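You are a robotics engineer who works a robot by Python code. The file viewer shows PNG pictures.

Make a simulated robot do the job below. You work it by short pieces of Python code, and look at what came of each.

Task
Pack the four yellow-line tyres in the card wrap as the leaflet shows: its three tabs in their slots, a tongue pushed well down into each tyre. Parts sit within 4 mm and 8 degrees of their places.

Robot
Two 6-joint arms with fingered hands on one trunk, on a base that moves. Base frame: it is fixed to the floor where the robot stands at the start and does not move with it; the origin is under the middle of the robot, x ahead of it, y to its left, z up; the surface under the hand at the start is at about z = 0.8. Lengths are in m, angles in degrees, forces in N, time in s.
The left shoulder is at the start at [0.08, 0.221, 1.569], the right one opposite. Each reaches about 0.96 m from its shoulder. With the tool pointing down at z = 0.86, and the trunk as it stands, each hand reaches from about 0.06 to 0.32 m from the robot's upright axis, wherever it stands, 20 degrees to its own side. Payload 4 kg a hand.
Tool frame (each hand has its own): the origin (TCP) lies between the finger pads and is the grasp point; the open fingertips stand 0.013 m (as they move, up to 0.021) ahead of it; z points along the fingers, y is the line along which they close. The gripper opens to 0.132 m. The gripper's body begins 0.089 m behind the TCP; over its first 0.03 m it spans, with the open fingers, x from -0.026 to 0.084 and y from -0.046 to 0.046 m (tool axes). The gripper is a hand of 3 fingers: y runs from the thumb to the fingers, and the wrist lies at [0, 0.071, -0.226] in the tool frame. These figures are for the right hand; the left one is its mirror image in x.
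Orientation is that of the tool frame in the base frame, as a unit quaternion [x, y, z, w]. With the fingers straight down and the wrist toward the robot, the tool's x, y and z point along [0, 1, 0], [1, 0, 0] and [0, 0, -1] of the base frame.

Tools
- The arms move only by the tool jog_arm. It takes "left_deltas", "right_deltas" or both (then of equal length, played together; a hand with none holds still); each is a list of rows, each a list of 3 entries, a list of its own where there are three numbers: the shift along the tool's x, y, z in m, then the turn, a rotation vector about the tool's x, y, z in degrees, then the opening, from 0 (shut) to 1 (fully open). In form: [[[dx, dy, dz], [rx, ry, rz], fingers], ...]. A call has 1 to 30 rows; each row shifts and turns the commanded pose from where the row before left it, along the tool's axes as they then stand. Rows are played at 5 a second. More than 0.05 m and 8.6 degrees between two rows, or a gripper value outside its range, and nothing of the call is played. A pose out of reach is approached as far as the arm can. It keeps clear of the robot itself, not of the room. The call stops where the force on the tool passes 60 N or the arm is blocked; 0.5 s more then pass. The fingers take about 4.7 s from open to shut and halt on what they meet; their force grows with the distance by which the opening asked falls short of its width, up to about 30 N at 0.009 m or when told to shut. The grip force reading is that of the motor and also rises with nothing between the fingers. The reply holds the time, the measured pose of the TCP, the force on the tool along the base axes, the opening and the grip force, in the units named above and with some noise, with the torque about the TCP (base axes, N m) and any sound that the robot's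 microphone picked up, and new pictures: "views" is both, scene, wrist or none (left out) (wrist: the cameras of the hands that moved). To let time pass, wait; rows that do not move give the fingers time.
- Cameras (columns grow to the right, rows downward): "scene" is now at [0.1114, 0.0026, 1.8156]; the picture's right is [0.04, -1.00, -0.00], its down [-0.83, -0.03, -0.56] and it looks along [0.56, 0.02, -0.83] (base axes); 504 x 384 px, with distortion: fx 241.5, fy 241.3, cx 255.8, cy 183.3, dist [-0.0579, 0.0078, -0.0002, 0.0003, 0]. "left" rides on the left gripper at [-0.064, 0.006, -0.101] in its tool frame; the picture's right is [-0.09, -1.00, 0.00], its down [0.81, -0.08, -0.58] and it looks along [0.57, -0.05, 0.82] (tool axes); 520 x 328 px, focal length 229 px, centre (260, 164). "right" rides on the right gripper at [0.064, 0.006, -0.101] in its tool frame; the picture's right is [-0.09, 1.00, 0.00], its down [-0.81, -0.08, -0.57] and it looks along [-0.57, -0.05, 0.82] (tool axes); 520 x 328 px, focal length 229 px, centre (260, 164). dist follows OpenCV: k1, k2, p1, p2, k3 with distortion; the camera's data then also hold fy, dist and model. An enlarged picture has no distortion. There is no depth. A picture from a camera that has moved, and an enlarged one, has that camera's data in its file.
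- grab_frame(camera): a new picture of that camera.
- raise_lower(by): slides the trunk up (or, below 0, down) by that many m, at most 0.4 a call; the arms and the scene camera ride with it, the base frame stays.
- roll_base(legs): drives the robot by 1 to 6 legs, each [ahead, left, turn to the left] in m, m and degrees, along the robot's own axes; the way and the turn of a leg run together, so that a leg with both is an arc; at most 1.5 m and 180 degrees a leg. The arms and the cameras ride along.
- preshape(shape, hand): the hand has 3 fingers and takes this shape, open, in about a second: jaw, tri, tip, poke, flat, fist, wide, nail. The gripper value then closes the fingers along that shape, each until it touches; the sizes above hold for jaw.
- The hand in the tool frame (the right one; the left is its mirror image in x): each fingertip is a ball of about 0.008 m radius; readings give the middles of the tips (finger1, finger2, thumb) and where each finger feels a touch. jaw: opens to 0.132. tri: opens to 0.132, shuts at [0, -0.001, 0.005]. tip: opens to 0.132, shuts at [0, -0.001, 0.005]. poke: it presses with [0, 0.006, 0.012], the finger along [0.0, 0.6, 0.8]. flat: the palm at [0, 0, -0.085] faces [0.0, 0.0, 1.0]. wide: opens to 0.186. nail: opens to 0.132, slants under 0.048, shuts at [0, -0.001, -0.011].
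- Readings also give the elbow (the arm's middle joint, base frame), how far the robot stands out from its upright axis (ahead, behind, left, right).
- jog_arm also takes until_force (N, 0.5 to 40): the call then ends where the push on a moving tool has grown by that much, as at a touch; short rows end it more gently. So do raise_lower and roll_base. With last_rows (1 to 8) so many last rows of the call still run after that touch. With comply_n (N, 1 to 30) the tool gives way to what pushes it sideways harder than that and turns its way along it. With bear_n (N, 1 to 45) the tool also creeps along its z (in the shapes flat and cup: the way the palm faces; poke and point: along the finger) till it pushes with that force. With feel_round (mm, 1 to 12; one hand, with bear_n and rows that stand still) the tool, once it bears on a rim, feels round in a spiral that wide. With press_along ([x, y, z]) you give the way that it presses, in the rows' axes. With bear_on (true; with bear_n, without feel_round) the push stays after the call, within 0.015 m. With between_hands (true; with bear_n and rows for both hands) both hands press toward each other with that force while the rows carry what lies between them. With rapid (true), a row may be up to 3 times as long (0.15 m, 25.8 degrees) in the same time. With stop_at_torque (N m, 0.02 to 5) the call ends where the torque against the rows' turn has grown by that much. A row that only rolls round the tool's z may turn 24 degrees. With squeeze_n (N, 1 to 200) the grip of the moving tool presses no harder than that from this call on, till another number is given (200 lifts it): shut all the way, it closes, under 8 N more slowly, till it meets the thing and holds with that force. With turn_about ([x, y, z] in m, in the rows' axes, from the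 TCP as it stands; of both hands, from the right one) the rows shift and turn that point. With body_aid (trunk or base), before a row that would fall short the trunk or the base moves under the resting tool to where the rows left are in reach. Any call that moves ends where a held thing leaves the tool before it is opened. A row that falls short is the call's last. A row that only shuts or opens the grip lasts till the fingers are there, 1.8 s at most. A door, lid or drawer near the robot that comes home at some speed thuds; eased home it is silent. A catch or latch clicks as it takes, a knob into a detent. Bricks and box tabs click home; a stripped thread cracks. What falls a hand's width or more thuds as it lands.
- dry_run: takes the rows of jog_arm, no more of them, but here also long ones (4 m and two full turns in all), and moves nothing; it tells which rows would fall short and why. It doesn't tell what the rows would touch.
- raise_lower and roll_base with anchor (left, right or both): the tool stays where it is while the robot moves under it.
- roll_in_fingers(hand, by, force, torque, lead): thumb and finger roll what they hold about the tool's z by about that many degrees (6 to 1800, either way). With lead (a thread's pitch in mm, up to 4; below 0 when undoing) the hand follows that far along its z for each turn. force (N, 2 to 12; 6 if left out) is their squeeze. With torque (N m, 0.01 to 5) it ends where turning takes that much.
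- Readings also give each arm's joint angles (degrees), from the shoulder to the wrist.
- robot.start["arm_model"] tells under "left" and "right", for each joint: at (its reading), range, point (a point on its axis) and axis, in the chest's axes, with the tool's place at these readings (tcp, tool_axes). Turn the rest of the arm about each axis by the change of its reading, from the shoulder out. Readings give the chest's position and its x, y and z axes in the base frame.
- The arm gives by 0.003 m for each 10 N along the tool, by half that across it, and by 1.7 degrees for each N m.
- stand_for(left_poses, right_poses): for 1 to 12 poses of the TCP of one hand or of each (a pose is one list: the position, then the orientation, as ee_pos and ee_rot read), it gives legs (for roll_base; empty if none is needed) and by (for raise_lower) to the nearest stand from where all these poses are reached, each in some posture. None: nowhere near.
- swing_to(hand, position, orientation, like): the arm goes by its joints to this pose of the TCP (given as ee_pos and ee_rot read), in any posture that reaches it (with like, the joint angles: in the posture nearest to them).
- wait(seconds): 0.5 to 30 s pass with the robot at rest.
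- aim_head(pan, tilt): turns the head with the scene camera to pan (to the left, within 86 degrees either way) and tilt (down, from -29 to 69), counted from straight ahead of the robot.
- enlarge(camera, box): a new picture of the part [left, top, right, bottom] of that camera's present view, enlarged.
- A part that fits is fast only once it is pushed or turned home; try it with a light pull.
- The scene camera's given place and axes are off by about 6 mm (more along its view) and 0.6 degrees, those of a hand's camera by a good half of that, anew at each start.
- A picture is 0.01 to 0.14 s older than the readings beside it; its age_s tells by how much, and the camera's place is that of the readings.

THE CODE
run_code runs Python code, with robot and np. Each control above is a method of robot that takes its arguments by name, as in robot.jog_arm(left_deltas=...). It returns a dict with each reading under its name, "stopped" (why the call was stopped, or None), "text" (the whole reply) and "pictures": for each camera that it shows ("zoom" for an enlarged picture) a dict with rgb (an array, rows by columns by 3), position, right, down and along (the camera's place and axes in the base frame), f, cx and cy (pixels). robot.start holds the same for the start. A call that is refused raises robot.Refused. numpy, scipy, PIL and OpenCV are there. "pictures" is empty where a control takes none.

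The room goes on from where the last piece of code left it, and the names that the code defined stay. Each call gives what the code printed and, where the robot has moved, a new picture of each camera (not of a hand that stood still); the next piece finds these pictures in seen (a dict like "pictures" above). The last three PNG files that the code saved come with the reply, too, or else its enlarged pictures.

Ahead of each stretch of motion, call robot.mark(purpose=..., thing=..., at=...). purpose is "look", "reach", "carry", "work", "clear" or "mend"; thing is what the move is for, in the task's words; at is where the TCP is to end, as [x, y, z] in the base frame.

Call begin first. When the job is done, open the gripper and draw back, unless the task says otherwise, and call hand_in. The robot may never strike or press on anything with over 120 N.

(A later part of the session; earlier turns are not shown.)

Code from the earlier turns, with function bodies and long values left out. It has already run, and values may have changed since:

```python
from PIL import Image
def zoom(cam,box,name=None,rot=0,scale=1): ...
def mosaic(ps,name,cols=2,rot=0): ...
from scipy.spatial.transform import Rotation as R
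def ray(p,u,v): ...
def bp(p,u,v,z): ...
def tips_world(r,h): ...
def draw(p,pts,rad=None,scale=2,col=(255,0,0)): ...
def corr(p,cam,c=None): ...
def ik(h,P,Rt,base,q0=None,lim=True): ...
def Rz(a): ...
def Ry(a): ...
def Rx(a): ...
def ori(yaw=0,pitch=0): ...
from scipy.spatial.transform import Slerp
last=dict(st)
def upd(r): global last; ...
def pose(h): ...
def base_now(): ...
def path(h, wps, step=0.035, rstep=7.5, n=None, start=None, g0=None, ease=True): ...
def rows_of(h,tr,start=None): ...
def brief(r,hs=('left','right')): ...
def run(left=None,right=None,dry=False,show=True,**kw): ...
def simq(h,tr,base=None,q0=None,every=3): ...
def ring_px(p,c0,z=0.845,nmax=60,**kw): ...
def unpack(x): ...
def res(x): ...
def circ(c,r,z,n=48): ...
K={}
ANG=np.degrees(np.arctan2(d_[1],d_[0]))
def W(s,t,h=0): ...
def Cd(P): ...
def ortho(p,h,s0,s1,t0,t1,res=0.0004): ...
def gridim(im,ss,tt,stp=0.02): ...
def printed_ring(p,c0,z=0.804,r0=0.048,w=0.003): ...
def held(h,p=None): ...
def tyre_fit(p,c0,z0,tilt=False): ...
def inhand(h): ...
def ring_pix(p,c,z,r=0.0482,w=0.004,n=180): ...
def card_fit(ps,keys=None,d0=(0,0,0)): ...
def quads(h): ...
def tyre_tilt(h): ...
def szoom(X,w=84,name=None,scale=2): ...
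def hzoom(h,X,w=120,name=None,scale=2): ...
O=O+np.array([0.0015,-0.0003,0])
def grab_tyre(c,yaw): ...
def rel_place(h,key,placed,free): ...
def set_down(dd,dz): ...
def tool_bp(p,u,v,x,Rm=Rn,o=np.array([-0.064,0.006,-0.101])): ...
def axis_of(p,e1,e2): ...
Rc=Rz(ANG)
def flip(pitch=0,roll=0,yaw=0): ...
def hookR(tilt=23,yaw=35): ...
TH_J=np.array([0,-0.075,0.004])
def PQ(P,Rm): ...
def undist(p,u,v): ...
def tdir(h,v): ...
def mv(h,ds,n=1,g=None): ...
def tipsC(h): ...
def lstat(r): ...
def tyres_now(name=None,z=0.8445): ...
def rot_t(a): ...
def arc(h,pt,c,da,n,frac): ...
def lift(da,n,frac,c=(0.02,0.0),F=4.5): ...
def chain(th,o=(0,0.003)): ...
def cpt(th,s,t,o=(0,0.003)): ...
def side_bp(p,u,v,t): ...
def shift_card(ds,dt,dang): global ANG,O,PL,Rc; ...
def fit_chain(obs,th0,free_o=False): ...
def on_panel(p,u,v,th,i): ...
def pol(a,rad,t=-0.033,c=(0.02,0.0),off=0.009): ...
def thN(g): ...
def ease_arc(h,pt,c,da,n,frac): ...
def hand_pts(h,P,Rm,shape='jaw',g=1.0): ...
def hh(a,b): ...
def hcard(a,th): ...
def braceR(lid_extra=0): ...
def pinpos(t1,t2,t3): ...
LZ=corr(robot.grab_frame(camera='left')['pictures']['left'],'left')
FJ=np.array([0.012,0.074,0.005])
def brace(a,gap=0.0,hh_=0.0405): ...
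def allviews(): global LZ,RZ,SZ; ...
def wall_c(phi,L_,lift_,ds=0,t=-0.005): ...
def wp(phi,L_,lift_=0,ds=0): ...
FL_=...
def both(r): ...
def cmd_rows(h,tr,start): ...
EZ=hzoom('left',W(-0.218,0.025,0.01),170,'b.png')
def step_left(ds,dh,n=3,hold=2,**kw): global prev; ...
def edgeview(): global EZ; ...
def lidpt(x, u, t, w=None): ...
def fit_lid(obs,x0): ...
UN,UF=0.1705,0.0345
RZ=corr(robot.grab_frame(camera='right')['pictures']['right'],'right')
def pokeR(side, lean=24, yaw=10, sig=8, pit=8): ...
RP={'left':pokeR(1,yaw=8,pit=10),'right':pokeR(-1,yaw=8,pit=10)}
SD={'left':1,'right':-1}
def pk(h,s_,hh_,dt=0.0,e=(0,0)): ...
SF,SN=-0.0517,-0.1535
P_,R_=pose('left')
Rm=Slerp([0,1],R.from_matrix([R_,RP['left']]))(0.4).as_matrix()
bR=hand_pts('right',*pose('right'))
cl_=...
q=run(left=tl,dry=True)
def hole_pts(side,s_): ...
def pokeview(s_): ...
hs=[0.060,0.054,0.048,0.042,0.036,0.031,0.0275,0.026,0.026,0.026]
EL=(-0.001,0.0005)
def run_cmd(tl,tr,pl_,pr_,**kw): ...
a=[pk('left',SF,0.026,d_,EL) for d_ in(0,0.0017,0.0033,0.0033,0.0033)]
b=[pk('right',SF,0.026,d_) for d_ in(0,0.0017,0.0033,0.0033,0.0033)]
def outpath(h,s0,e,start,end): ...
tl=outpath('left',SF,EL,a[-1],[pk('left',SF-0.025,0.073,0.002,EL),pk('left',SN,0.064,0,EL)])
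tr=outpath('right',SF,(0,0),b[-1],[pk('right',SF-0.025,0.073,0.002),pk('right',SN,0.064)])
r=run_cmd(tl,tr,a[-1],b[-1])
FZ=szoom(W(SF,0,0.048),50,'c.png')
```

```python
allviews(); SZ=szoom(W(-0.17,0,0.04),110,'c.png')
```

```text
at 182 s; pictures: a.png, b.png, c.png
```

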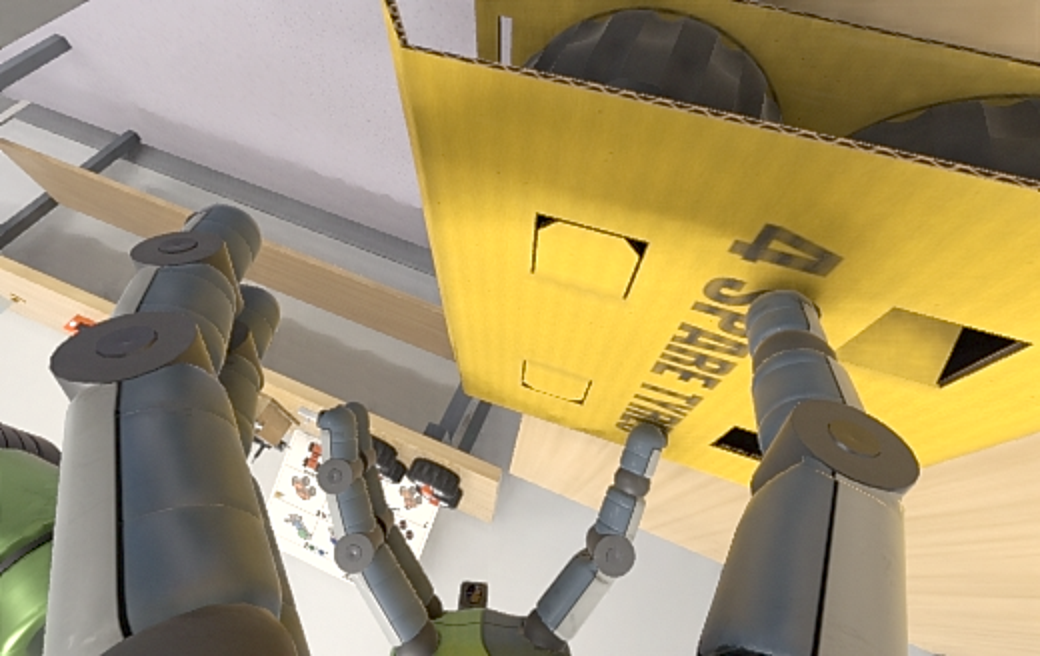

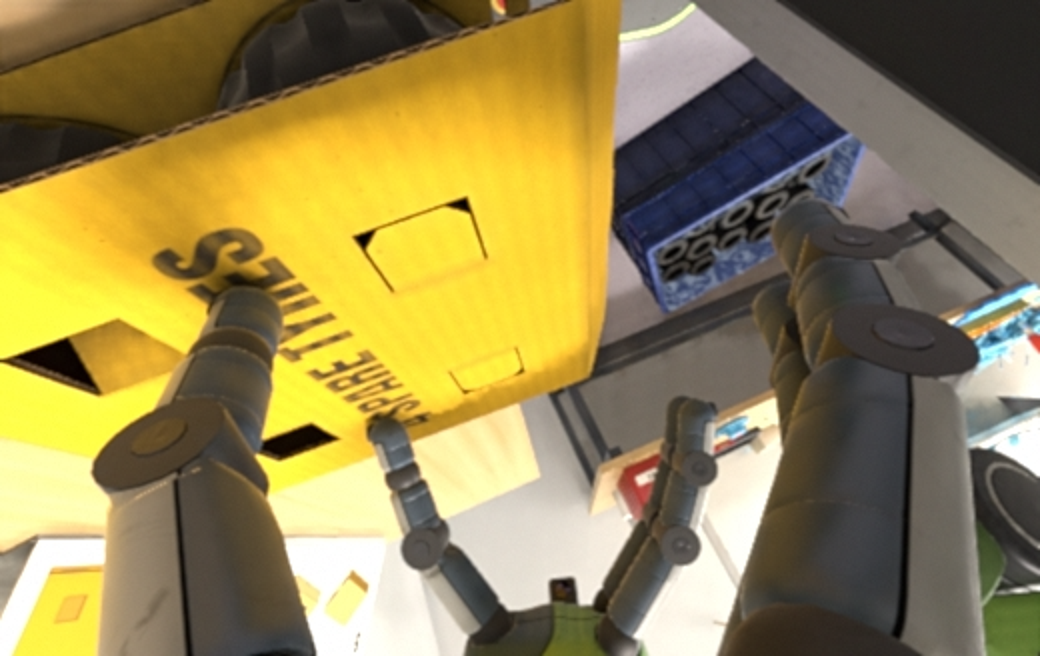

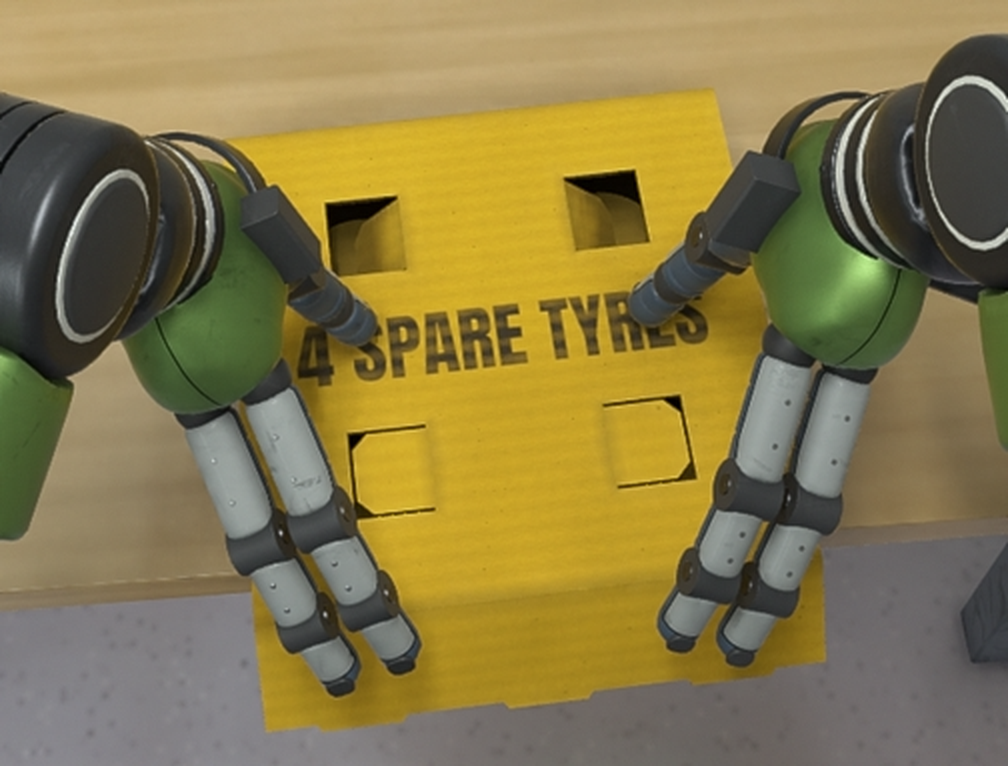

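```python
xs=fit_lid([(SZ,(UN,-0.0647),(697,478)),(SZ,(UF,-0.0647),(636,169)),(SZ,(UF,0.0647),(325,203)),(SZ,(UN-0.0345,0.0647),(347,433)),(SZ,(-0.0015,-0.1055),(714,88)),(SZ,(0,0.1055,0.0436),(266,731)),(SZ,(0,-0.1055,0.0436),(826,660)),(LZ,(UN,0.0647),(536,213)),(LZ,(UN-0.0345,0.0647),(649,242)),(LZ,(UF,0.0647),(1032,344)),(RZ,(UN,-0.0647),(468,197)),(RZ,(UN-0.0345,-0.0647),(353,235)),(RZ,(UF+0.0345,-0.0647),(118,319))],[-0.047,0,2,3,45])
print('floor L edge',Cd(bp(LZ,745/2,4/2,0.8035)),Cd(bp(LZ,1030/2,65/2,0.8035)),'front',Cd(bp(LZ,476/2,2/2,0.8035)),Cd(bp(LZ,477/2,55/2,0.8035)),'R edge',Cd(bp(RZ,0,76/2,0.8035)),Cd(bp(RZ,205/2,3/2,0.8035)),'front',Cd(bp(RZ,527/2,5/2,0.8035)))
def bright(p,g=0.55): q=dict(p); q['rgb']=np.clip((p['rgb']/255.)**g*310,0,255).astype(np.uint8); return q
TZ=[bright(corr(zoom(h,b),h)) for h,b in(('left',[255,0,395,88]),('left',[380,20,520,108]),('right',[100,0,240,88]),('right',[0,20,140,108]))]
mosaic(TZ,'a.png',2)
def tongue_angle(p,uv,side,s_far):
    # uv: a point on the tongue's far side edge; returns the angle below the lid
    d=ray(p,uv[0]/2,uv[1]/2)@Rc; o=Cd(p['position']); X=o+d*(s_far-o[0])/d[0]; return X
O0,ANG0=O.copy(),ANG
shift_card(xs[0],xs[1],xs[2])
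for side,hp,tp in((1,(316,586),(247,632)),(-1,(690,545),(760,578))):
    Hh=Cd(bp(FZ,hp[0]/2,hp[1]/2,0.8005+0.049)); X=tongue_angle(FZ,tp,side,Hh[0]); print(Hh,X,np.degrees(np.arctan2(Hh[2]-X[2],abs(X[1]-Hh[1]))),np.linalg.norm(X-Hh))
print(tipsC('left'),tipsC('right'),'table edge',Cd(K['te0']),Cd(K['te1']))
```

```text
fit [-0.0542 -0.0004  3.3628  3.568  51.0006] rms mm 0.87 tab tip [-0.291  -0.0084  0.0241] hinge [-0.2606 -0.0066  0.0608]
floor L edge [-0.196   0.1036  0.003 ] [-0.1274  0.1075  0.003 ] front [-0.2747  0.0843  0.003 ] [-0.2743  0.0674  0.003 ] R edge [-0.1217 -0.1034  0.003 ] [-0.1746 -0.1065  0.003 ] front [-0.2628 -0.0838  0.003 ]
[-0.0369  0.0347  0.049 ] [-0.0369  0.0481  0.033 ] 50.139746624010016 0.02090415571118262
[-0.037  -0.0357  0.049 ] [-0.037  -0.05    0.0317] 50.421218743334116 0.022405741057116683
[[-0.238   0.0782  0.1067]
 [-0.2361  0.0551  0.1171]
 [-0.096   0.059   0.0637]] [[-0.2462 -0.0619  0.1078]
 [-0.2408 -0.0402  0.1183]
 [-0.1028 -0.0588  0.065 ]] table edge [-0.1661  0.2015  0.0035] [-0.1836 -0.1841  0.0035]
at 182 s; pictures: a.png
```

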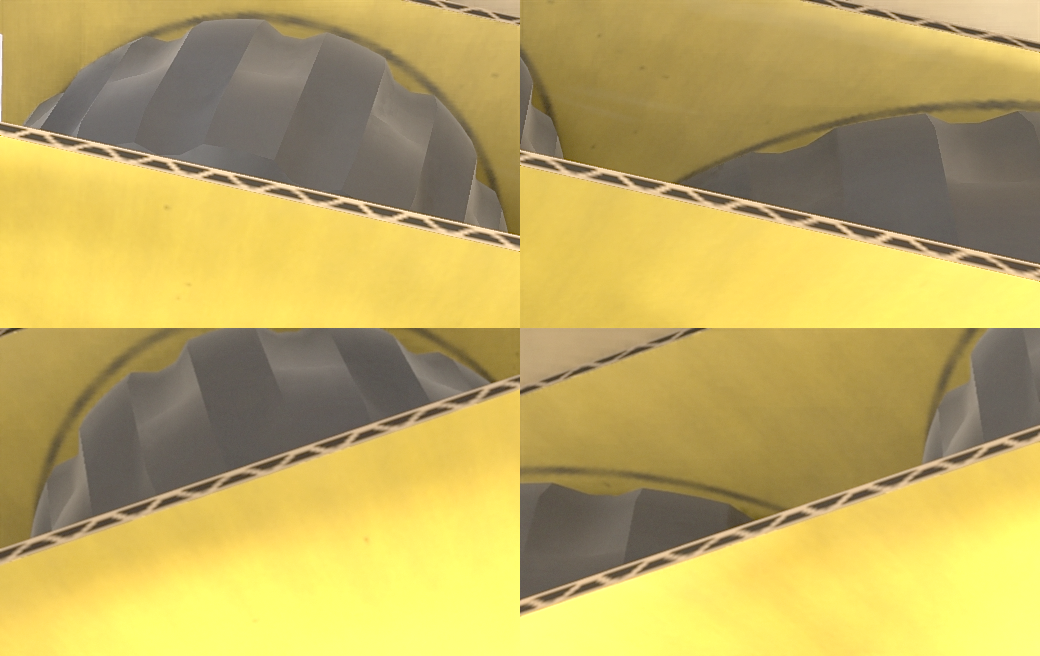

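```python
RB=flip(5,28,-27); RW=flip(55,-22,0); RP={'left':pokeR(1,yaw=8,pit=10),'right':pokeR(-1,yaw=8,pit=10)}
def brace(a,gap=0.0,hh_=0.0435):
    Rm=rot_t(-a)@RB; return (W(0.0095+gap,-0.05,hh_)-Rm@TH_J,Rm,1.0)
def wp(phi,L_,lift_=0,ds=0): return (wall_c(phi,L_,lift_,ds,t=-0.022)-RW@FL_,RW,0.9)
b1=brace(0,0.008,0.066); b2=brace(3.2,0.003)
tr=path('right',[(W(-0.07,-0.057,0.073)-pose('right')[1]@TH_J,pose('right')[1],1),b1,b2],n=13)
aL=hand_pts('left',*pose('left')); print(np.array([(round(hh(hand_pts('right',p,m),aL),3),round(Cd(p+m@FJ)[2],3),round(Cd(p+m@TH_J)[0],3),round(Cd(p+m@TH_J)[2],3)) for p,m,g in tr]).T)
q=run(right=tr,dry=True); assert 'every row is in reach' in q['text']
robot.mark(purpose='mend',thing='tabs that came out of their slots: hold the lid and back wall',at=list(b2[0]))
r=run(right=tr,show=False); both(r)
P_,R_=pose('left'); Rm=Slerp([0,1],R.from_matrix([R_,RW]))(0.6).as_matrix()
tl=path('left',[(W(-0.155,0.05,0.135)-Rm@TH_J,Rm,0.95),(wp(50,0.033,0.012)[0]+Rc@[-0.008,0,0.004],RW,0.9)],n=13)
bR=hand_pts('right',*pose('right'))
cl_=np.array([(round(hh(hand_pts('left',p,m,'jaw',g),bR),3),round(hcard(hand_pts('left',p,m,'jaw',g),[90,86.4,54.6])+0.003,3)) for p,m,g in tl]); print(cl_.T)
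q=run(left=tl,dry=True)
if 'every row is in reach' in q['text'] and cl_[:,0].min()>0.01 and cl_[2:,1].min()>0.004:
    robot.mark(purpose='mend',thing='tabs that came out of their slots: fold the front wall down again',at=list(wp(90,0.029)[0]))
    r=run(left=tl,show=False); both(r)
allviews()
```

```text
[[ 0.078  0.078  0.08   0.079  0.079  0.082  0.076  0.059  0.045  0.033  0.027  0.023  0.021]
 [ 0.111  0.114  0.117  0.115  0.112  0.109  0.105  0.1    0.094  0.087  0.081  0.072  0.066]
 [-0.097 -0.085 -0.071 -0.057 -0.041 -0.026 -0.011  0.001  0.011  0.017  0.017  0.015  0.013]
 [ 0.066  0.07   0.073  0.074  0.075  0.075  0.075  0.074  0.072  0.069  0.065  0.051  0.043]]
13 rows: every row is in reach
right fingertips at the last pose, as now bent (base frame): [[0.619, -0.006, 0.868], [0.627, 0.014, 0.878], [0.762, -0.039, 0.845]]
left tips [[-0.2383, 0.0782, 0.1068], [-0.2363, 0.0551, 0.1173], [-0.0963, 0.0592, 0.0646]] F [ 0.1657 -0.2292  1.4   ] touch [None, None, [-0.0914, 0.0608, 0.0545]]
right tips [[-0.125, 0.0075, 0.0665], [-0.113, 0.0259, 0.0777], [0.0122, -0.0483, 0.0454]] F [ 0.134  -0.4267  0.    ] touch None
None {}
[[0.018 0.016 0.019 0.026 0.033 0.038 0.044 0.048 0.051 0.053 0.051 0.049 0.048]
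 [0.003 0.012 0.023 0.034 0.044 0.053 0.061 0.058 0.049 0.038 0.025 0.014 0.008]]
13 rows: every row is in reach
left fingertips at the last pose, as now bent (base frame): [[0.503, -0.055, 0.839], [0.506, -0.077, 0.848], [0.58, -0.007, 0.958]]
left tips [[-0.243, -0.0227, 0.0439], [-0.2426, -0.0445, 0.0526], [-0.1658, 0.0088, 0.1529]] F [0.0476 0.2962 1.1   ] touch None
right tips [[-0.1249, 0.0074, 0.0669], [-0.1128, 0.0258, 0.078], [0.0122, -0.0486, 0.0456]] F [ 0.3791 -0.1622  0.1   ] touch [[-0.1255, 0.0086, 0.0614], None, None]
None {}
at 188 s; pictures: scene, right, left, a.png, b.png, c.png
```

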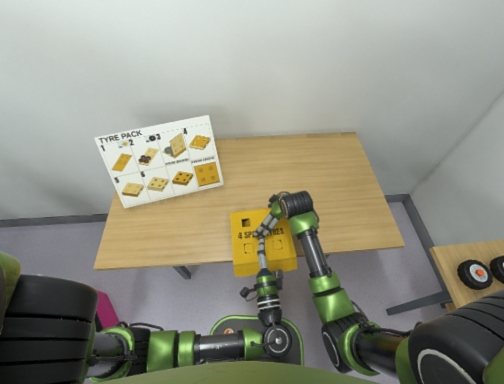

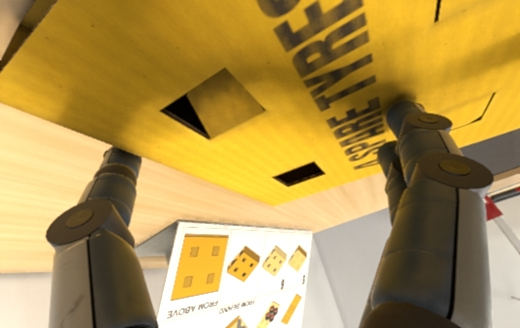

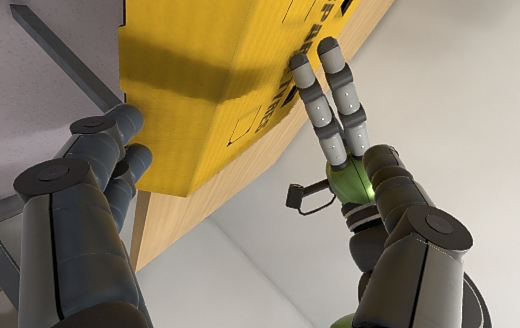

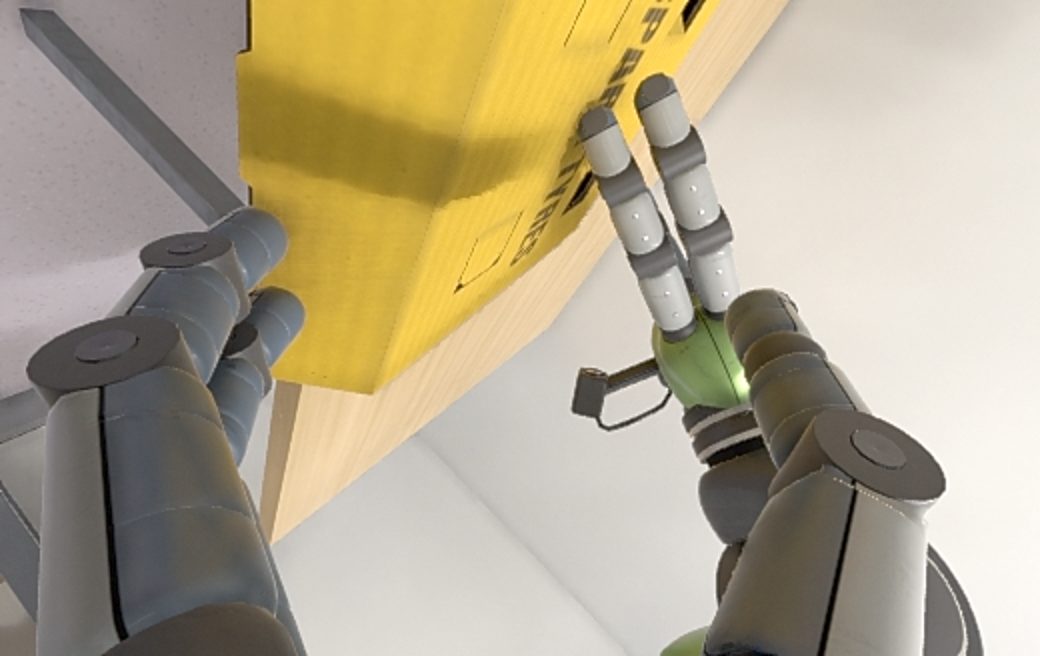

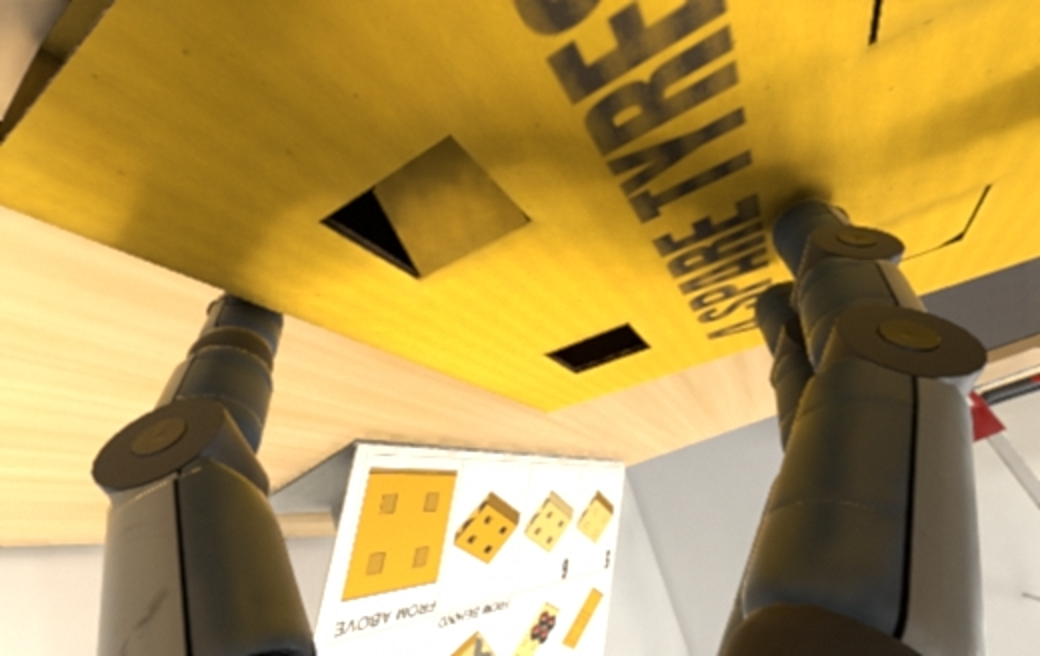

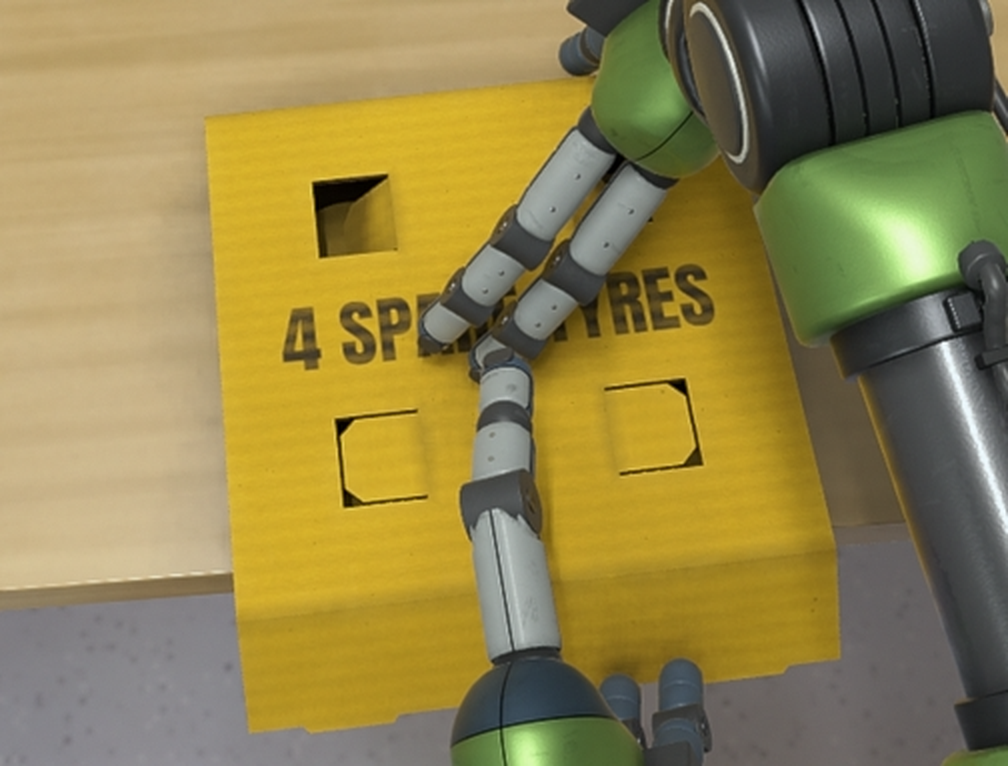

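```python
tl=[wp(52,0.035,0.0125),wp(57,0.035,0.010),wp(62,0.0345,0.008,0.0005),wp(67,0.034,0.007,0.0015),wp(72,0.033,0.007,0.0025),wp(76,0.0325,0.0075,0.003)]
tr=path('right',[brace(1.3,0.0012)],n=6,ease=False)
r=run(tl+[tl[-1]]*2,tr,show=False); prev=tl[-1]; both(r)
def edgeview():
    global EZ
    EZ=hzoom('left',W(-0.215,0.008,0.005),170); Image.fromarray(bright(EZ,0.6)['rgb']).resize((1040,656),Image.BICUBIC).save('b.png')
allviews(); edgeview()
```

```text
left tips [[-0.2235, -0.0199, 0.024], [-0.2226, -0.0417, 0.0342], [-0.1439, 0.012, 0.1333]] F [-2.3498 -0.1897  0.    ] touch [[-0.2173, -0.0211, 0.0216], None, None]
right tips [[-0.1268, 0.0065, 0.0594], [-0.1151, 0.025, 0.071], [0.0124, -0.0503, 0.0418]] F [2.3881 0.1127 0.94  ] touch [[-0.1265, 0.0059, 0.0529], None, [0.0033, -0.0522, 0.0468]]
None {}
at 191 s; pictures: scene, right, left, a.png, c.png, b.png
```

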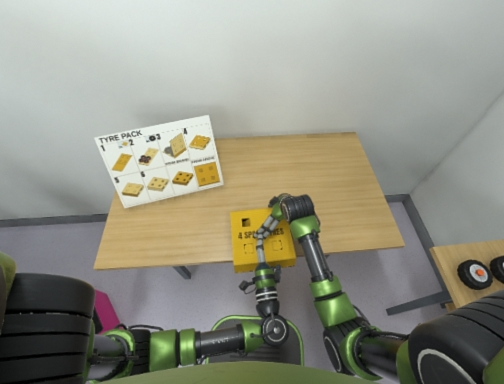

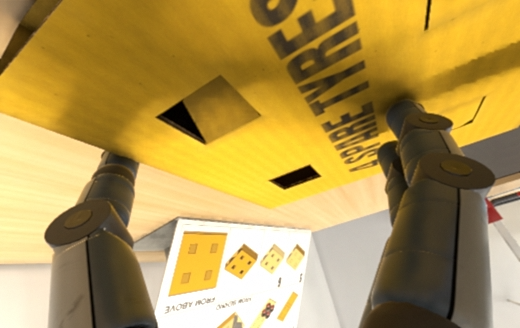

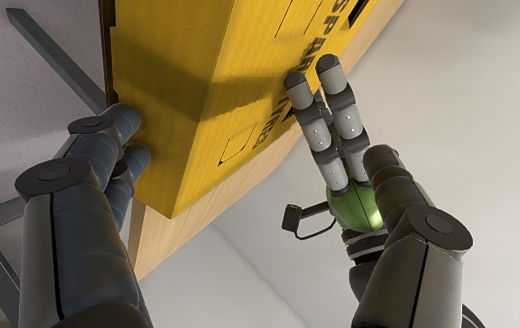

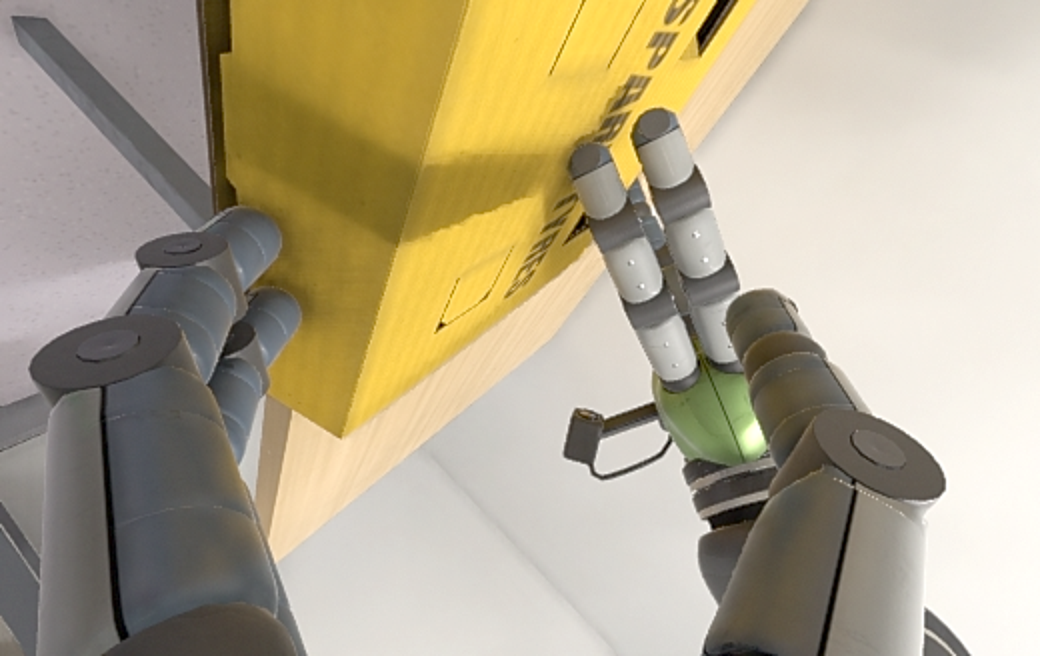

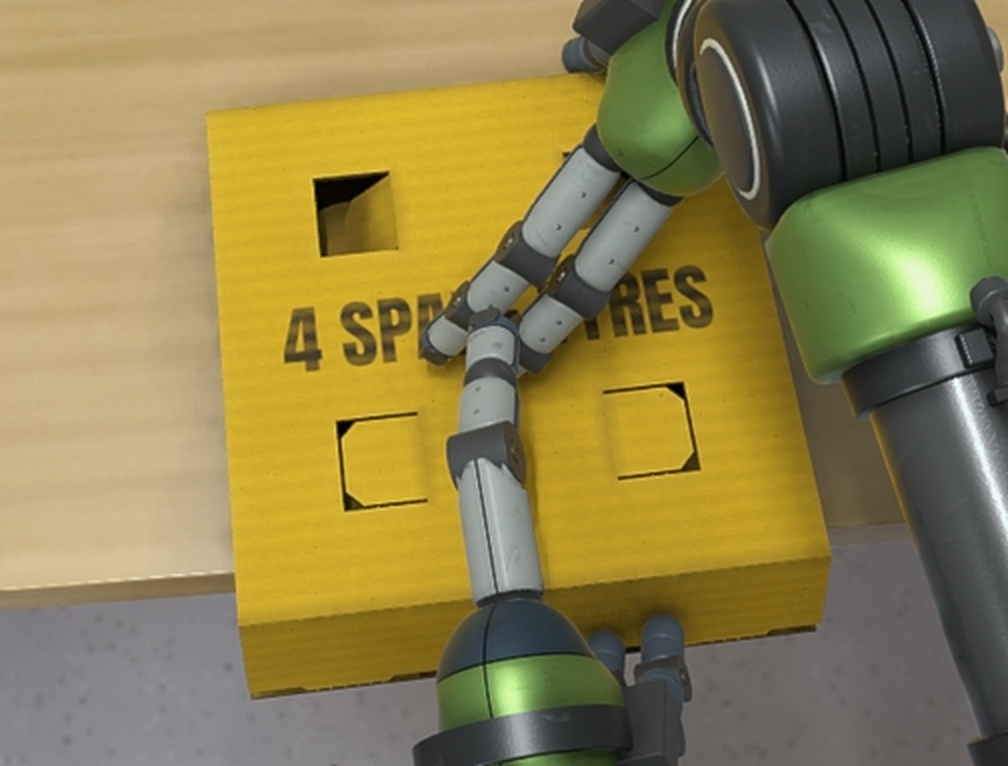

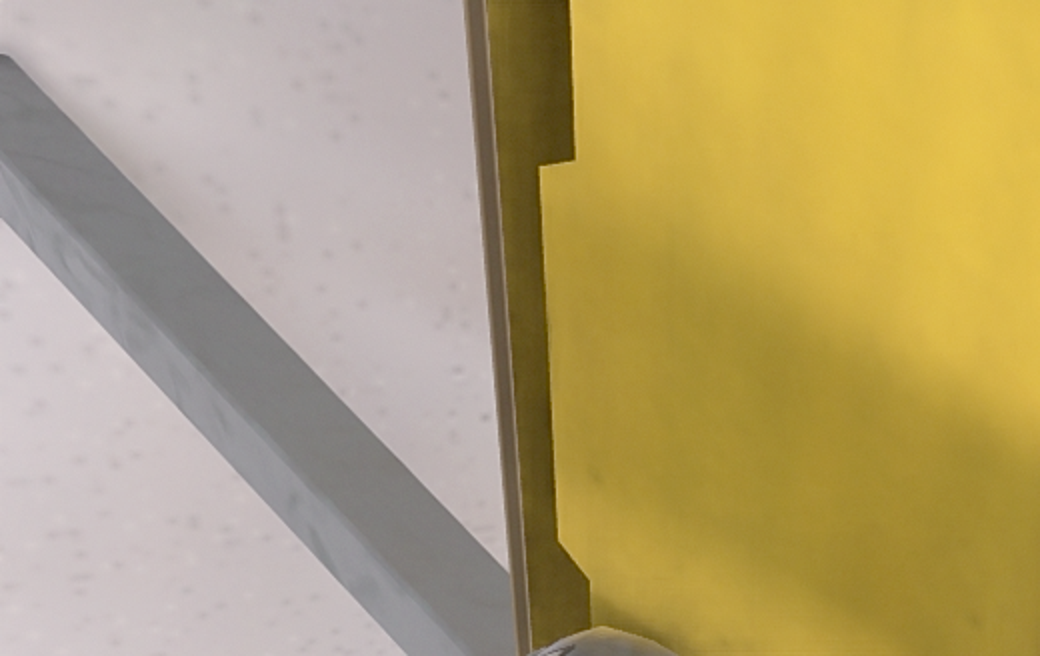

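```python
xs=fit_lid([(LZ,(UN,-0.0647),(435,333)),(LZ,(UN,0.0345),(551,75)),(LZ,(0.2067,-0.1055),(342,438)),(EZ,(0,0.015,0.0465),(539,166)),(EZ,(0,0.017,0.0436),(576,159)),(EZ,(0,-0.015,0.0465),(558,541)),(EZ,(0,-0.017,0.0436),(590,582)),(SZ,(-0.0015,0.1055),(207,112)),(SZ,(UN,-0.0647),(701,469)),(SZ,(UN,0.0647),(344,512)),(SZ,(UF,0.0647),(313,179))],[0.002,0,0,2,75])
fe=Cd(bp(EZ,506/2,330/2,0.8035)); print('floor edge',fe)
tab=Cd(lidpt(xs,0,0,0.0465)); need=fe[0]+0.0084+0.0008-tab[0]; lever=(Cd(lidpt(xs,0.2055,0))[2]-0.0015-0.025)/0.0465; print('tab must go',need,'finger',need*lever)
r=step_left(float(np.clip(need*lever+0.0006,0,0.007)),-0.001,n=5)
allviews(); edgeview()
```

```text
fit [ 0.0031  0.0005 -0.491   2.7644 74.952 ] rms mm 0.74 tab tip [-0.2172  0.0015  0.0119] hinge [-0.2036  0.0014  0.0579]
floor edge [-0.2155 -0.0007  0.003 ]
tab must go 0.010899133165067049 finger 0.007362050747775873
left tips [[-0.2137, -0.0193, 0.0232], [-0.2144, -0.0423, 0.0315], [-0.1355, 0.0109, 0.1308]] F [-3.6847  0.0753 -0.33  ] touch [[-0.2071, -0.0216, 0.0228], [-0.2073, -0.0428, 0.0311], None]
right tips [[-0.1266, 0.0063, 0.0596], [-0.1149, 0.0247, 0.0712], [0.0111, -0.0496, 0.041]] F [ 3.0244 -0.4656  1.18  ] touch [[-0.1261, 0.0059, 0.0538], None, [0.0016, -0.0516, 0.0462]]
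None {}
at 192 s; pictures: scene, left, a.png, c.png, b.png
```

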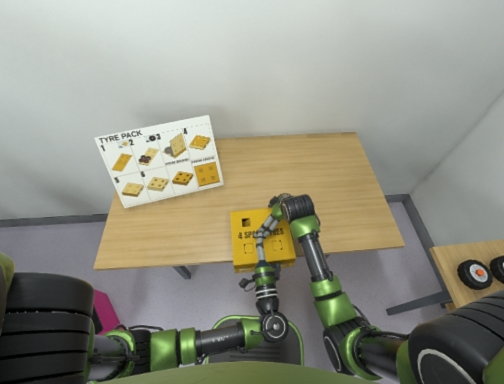

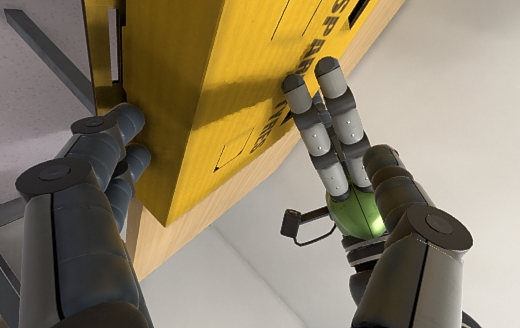

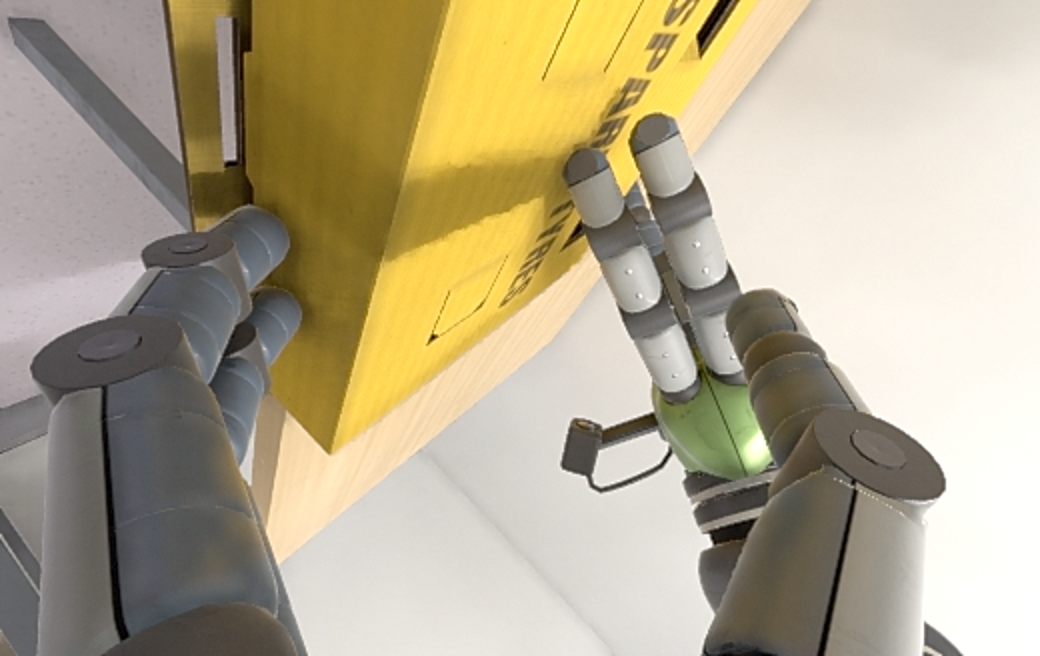

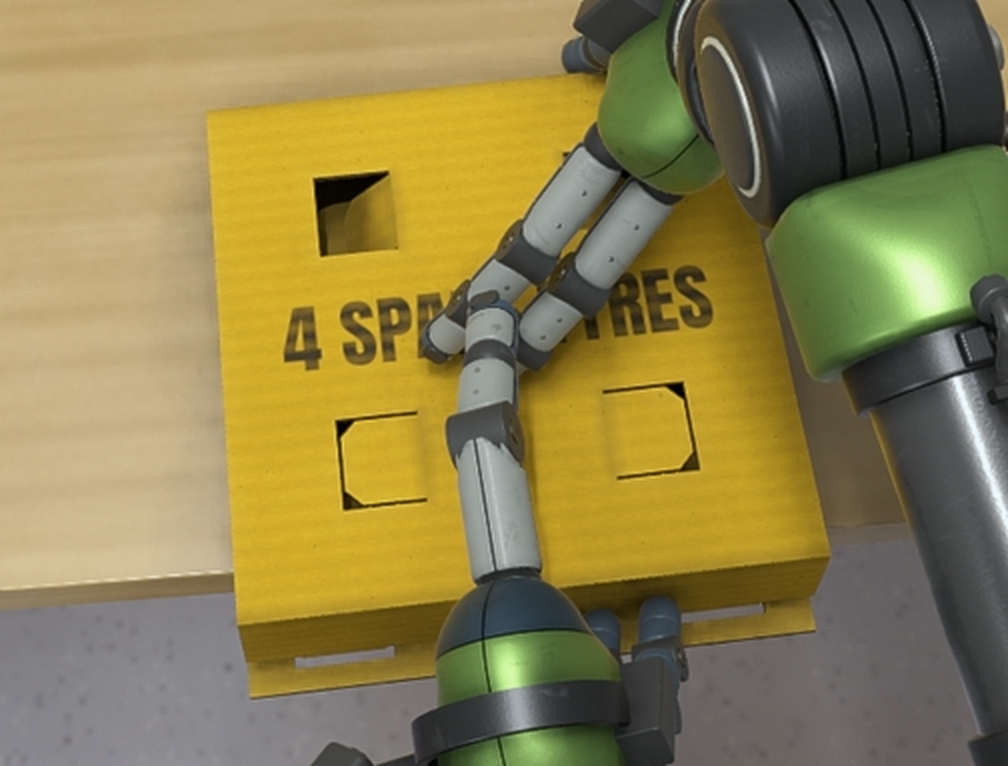

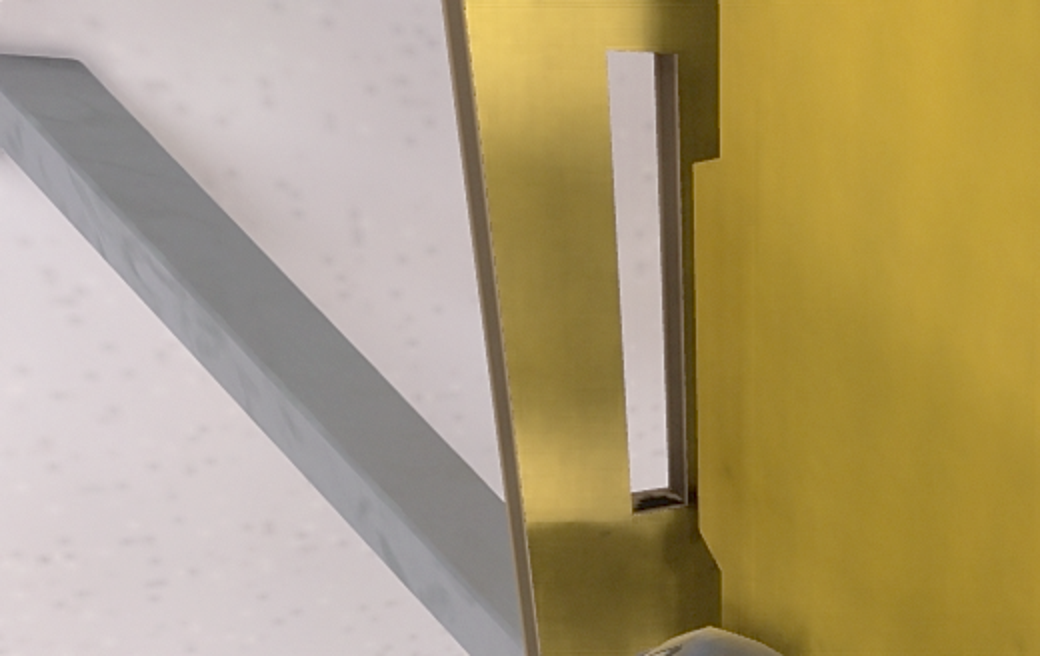

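```python
robot.mark(purpose='mend',thing='press the three tabs into their slots again',at=list(prev[0]+[0,0,-0.012]))
r=step_left(0,-0.007,n=5)
allviews(); edgeview()
```

```text
left tips [[-0.214, -0.0207, 0.0173], [-0.2145, -0.0438, 0.0256], [-0.1359, 0.0098, 0.1249]] F [-3.0838  0.2219  0.06  ] touch [[-0.2064, -0.0217, 0.0174], [-0.2066, -0.0439, 0.0249], None]
right tips [[-0.1265, 0.0063, 0.0595], [-0.1148, 0.0247, 0.0711], [0.0112, -0.0496, 0.0411]] F [ 2.8093 -0.2284  1.23  ] touch [None, None, [0.0026, -0.0516, 0.0461]]
None {}
at 194 s; pictures: scene, left, a.png, c.png, b.png
```

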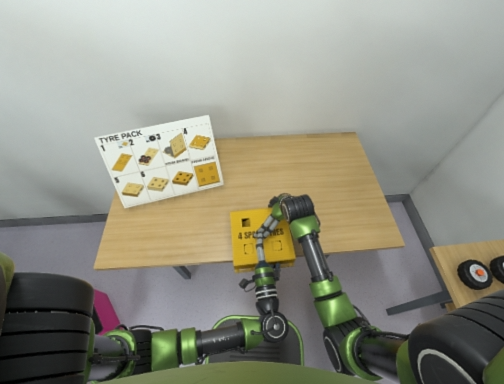

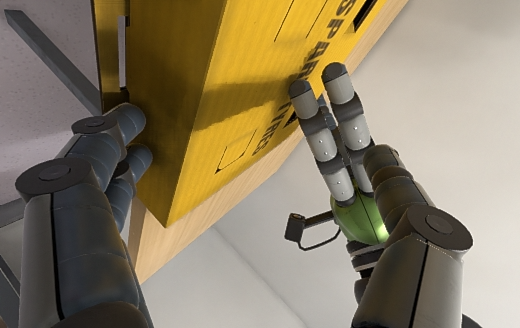

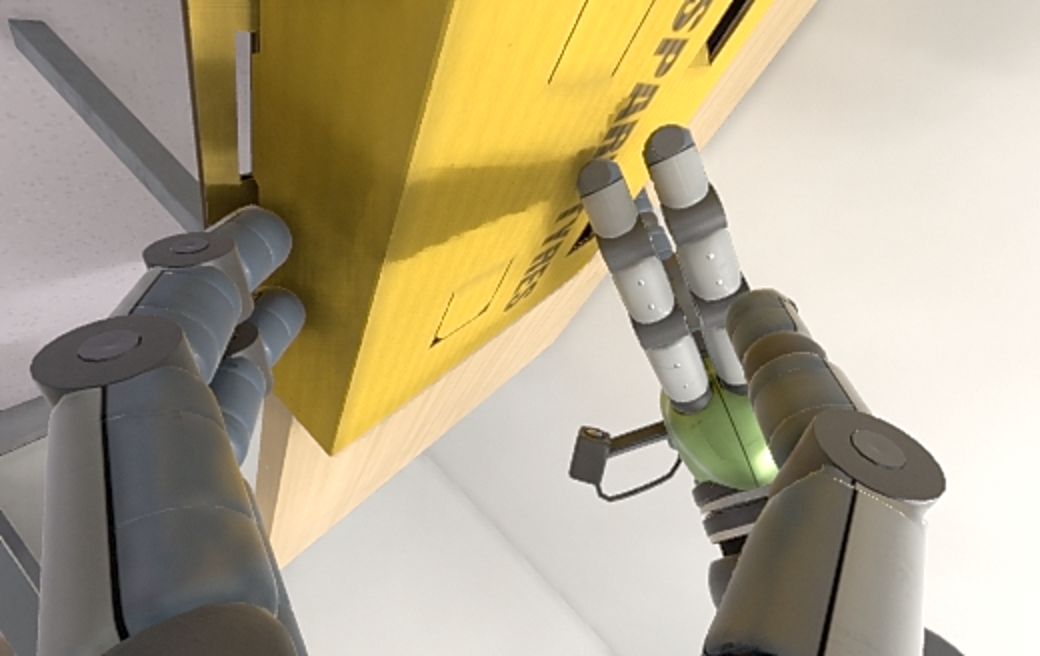

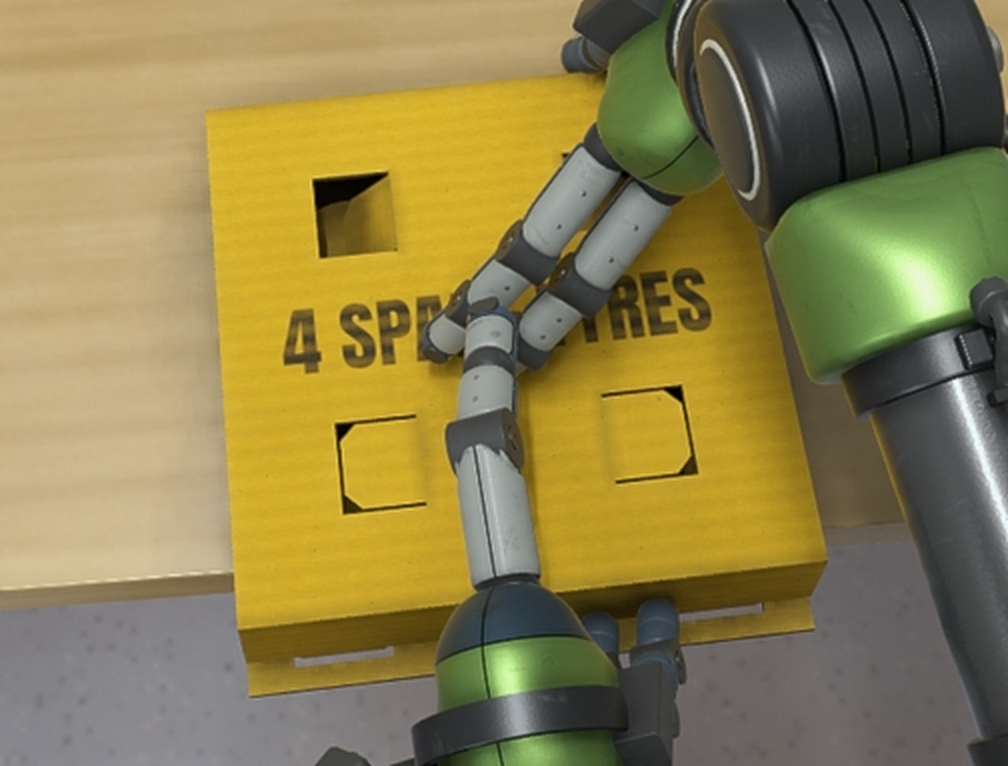

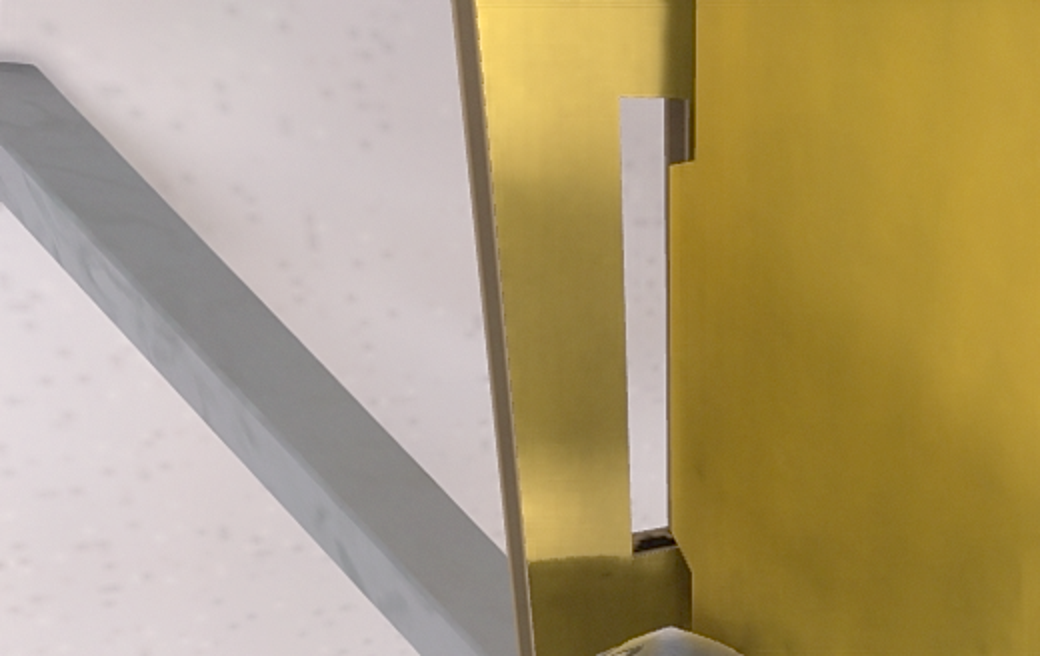

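```python
tl=[(prev[0]+Rc@np.array(v),prev[1],0.9) for v in([-0.0005,0,-0.0005],[-0.0009,0,-0.0015],[-0.0009,0,-0.0026],[-0.0009,0,-0.0036])]
r=upd(robot.jog_arm(left_deltas=cmd_rows('left',tl+[tl[-1]]*2,prev))); prev=tl[-1]; both(r)
allviews(); edgeview()
```

```text
left tips [[-0.2164, -0.0209, 0.0137], [-0.2169, -0.0441, 0.0219], [-0.1384, 0.0095, 0.1214]] F [-3.1179  0.1362  0.51  ] touch [[-0.2092, -0.023, 0.0122], [-0.2095, -0.0447, 0.0211], None]
right tips [[-0.1269, 0.0064, 0.0593], [-0.1153, 0.0248, 0.071], [0.0107, -0.0494, 0.0407]] F [ 2.5946 -0.0521  0.1   ] touch [None, None, [0.0015, -0.0516, 0.0462]]
None {'heard': 'click, click, click'}
at 196 s; pictures: scene, left, a.png, c.png, b.png
```

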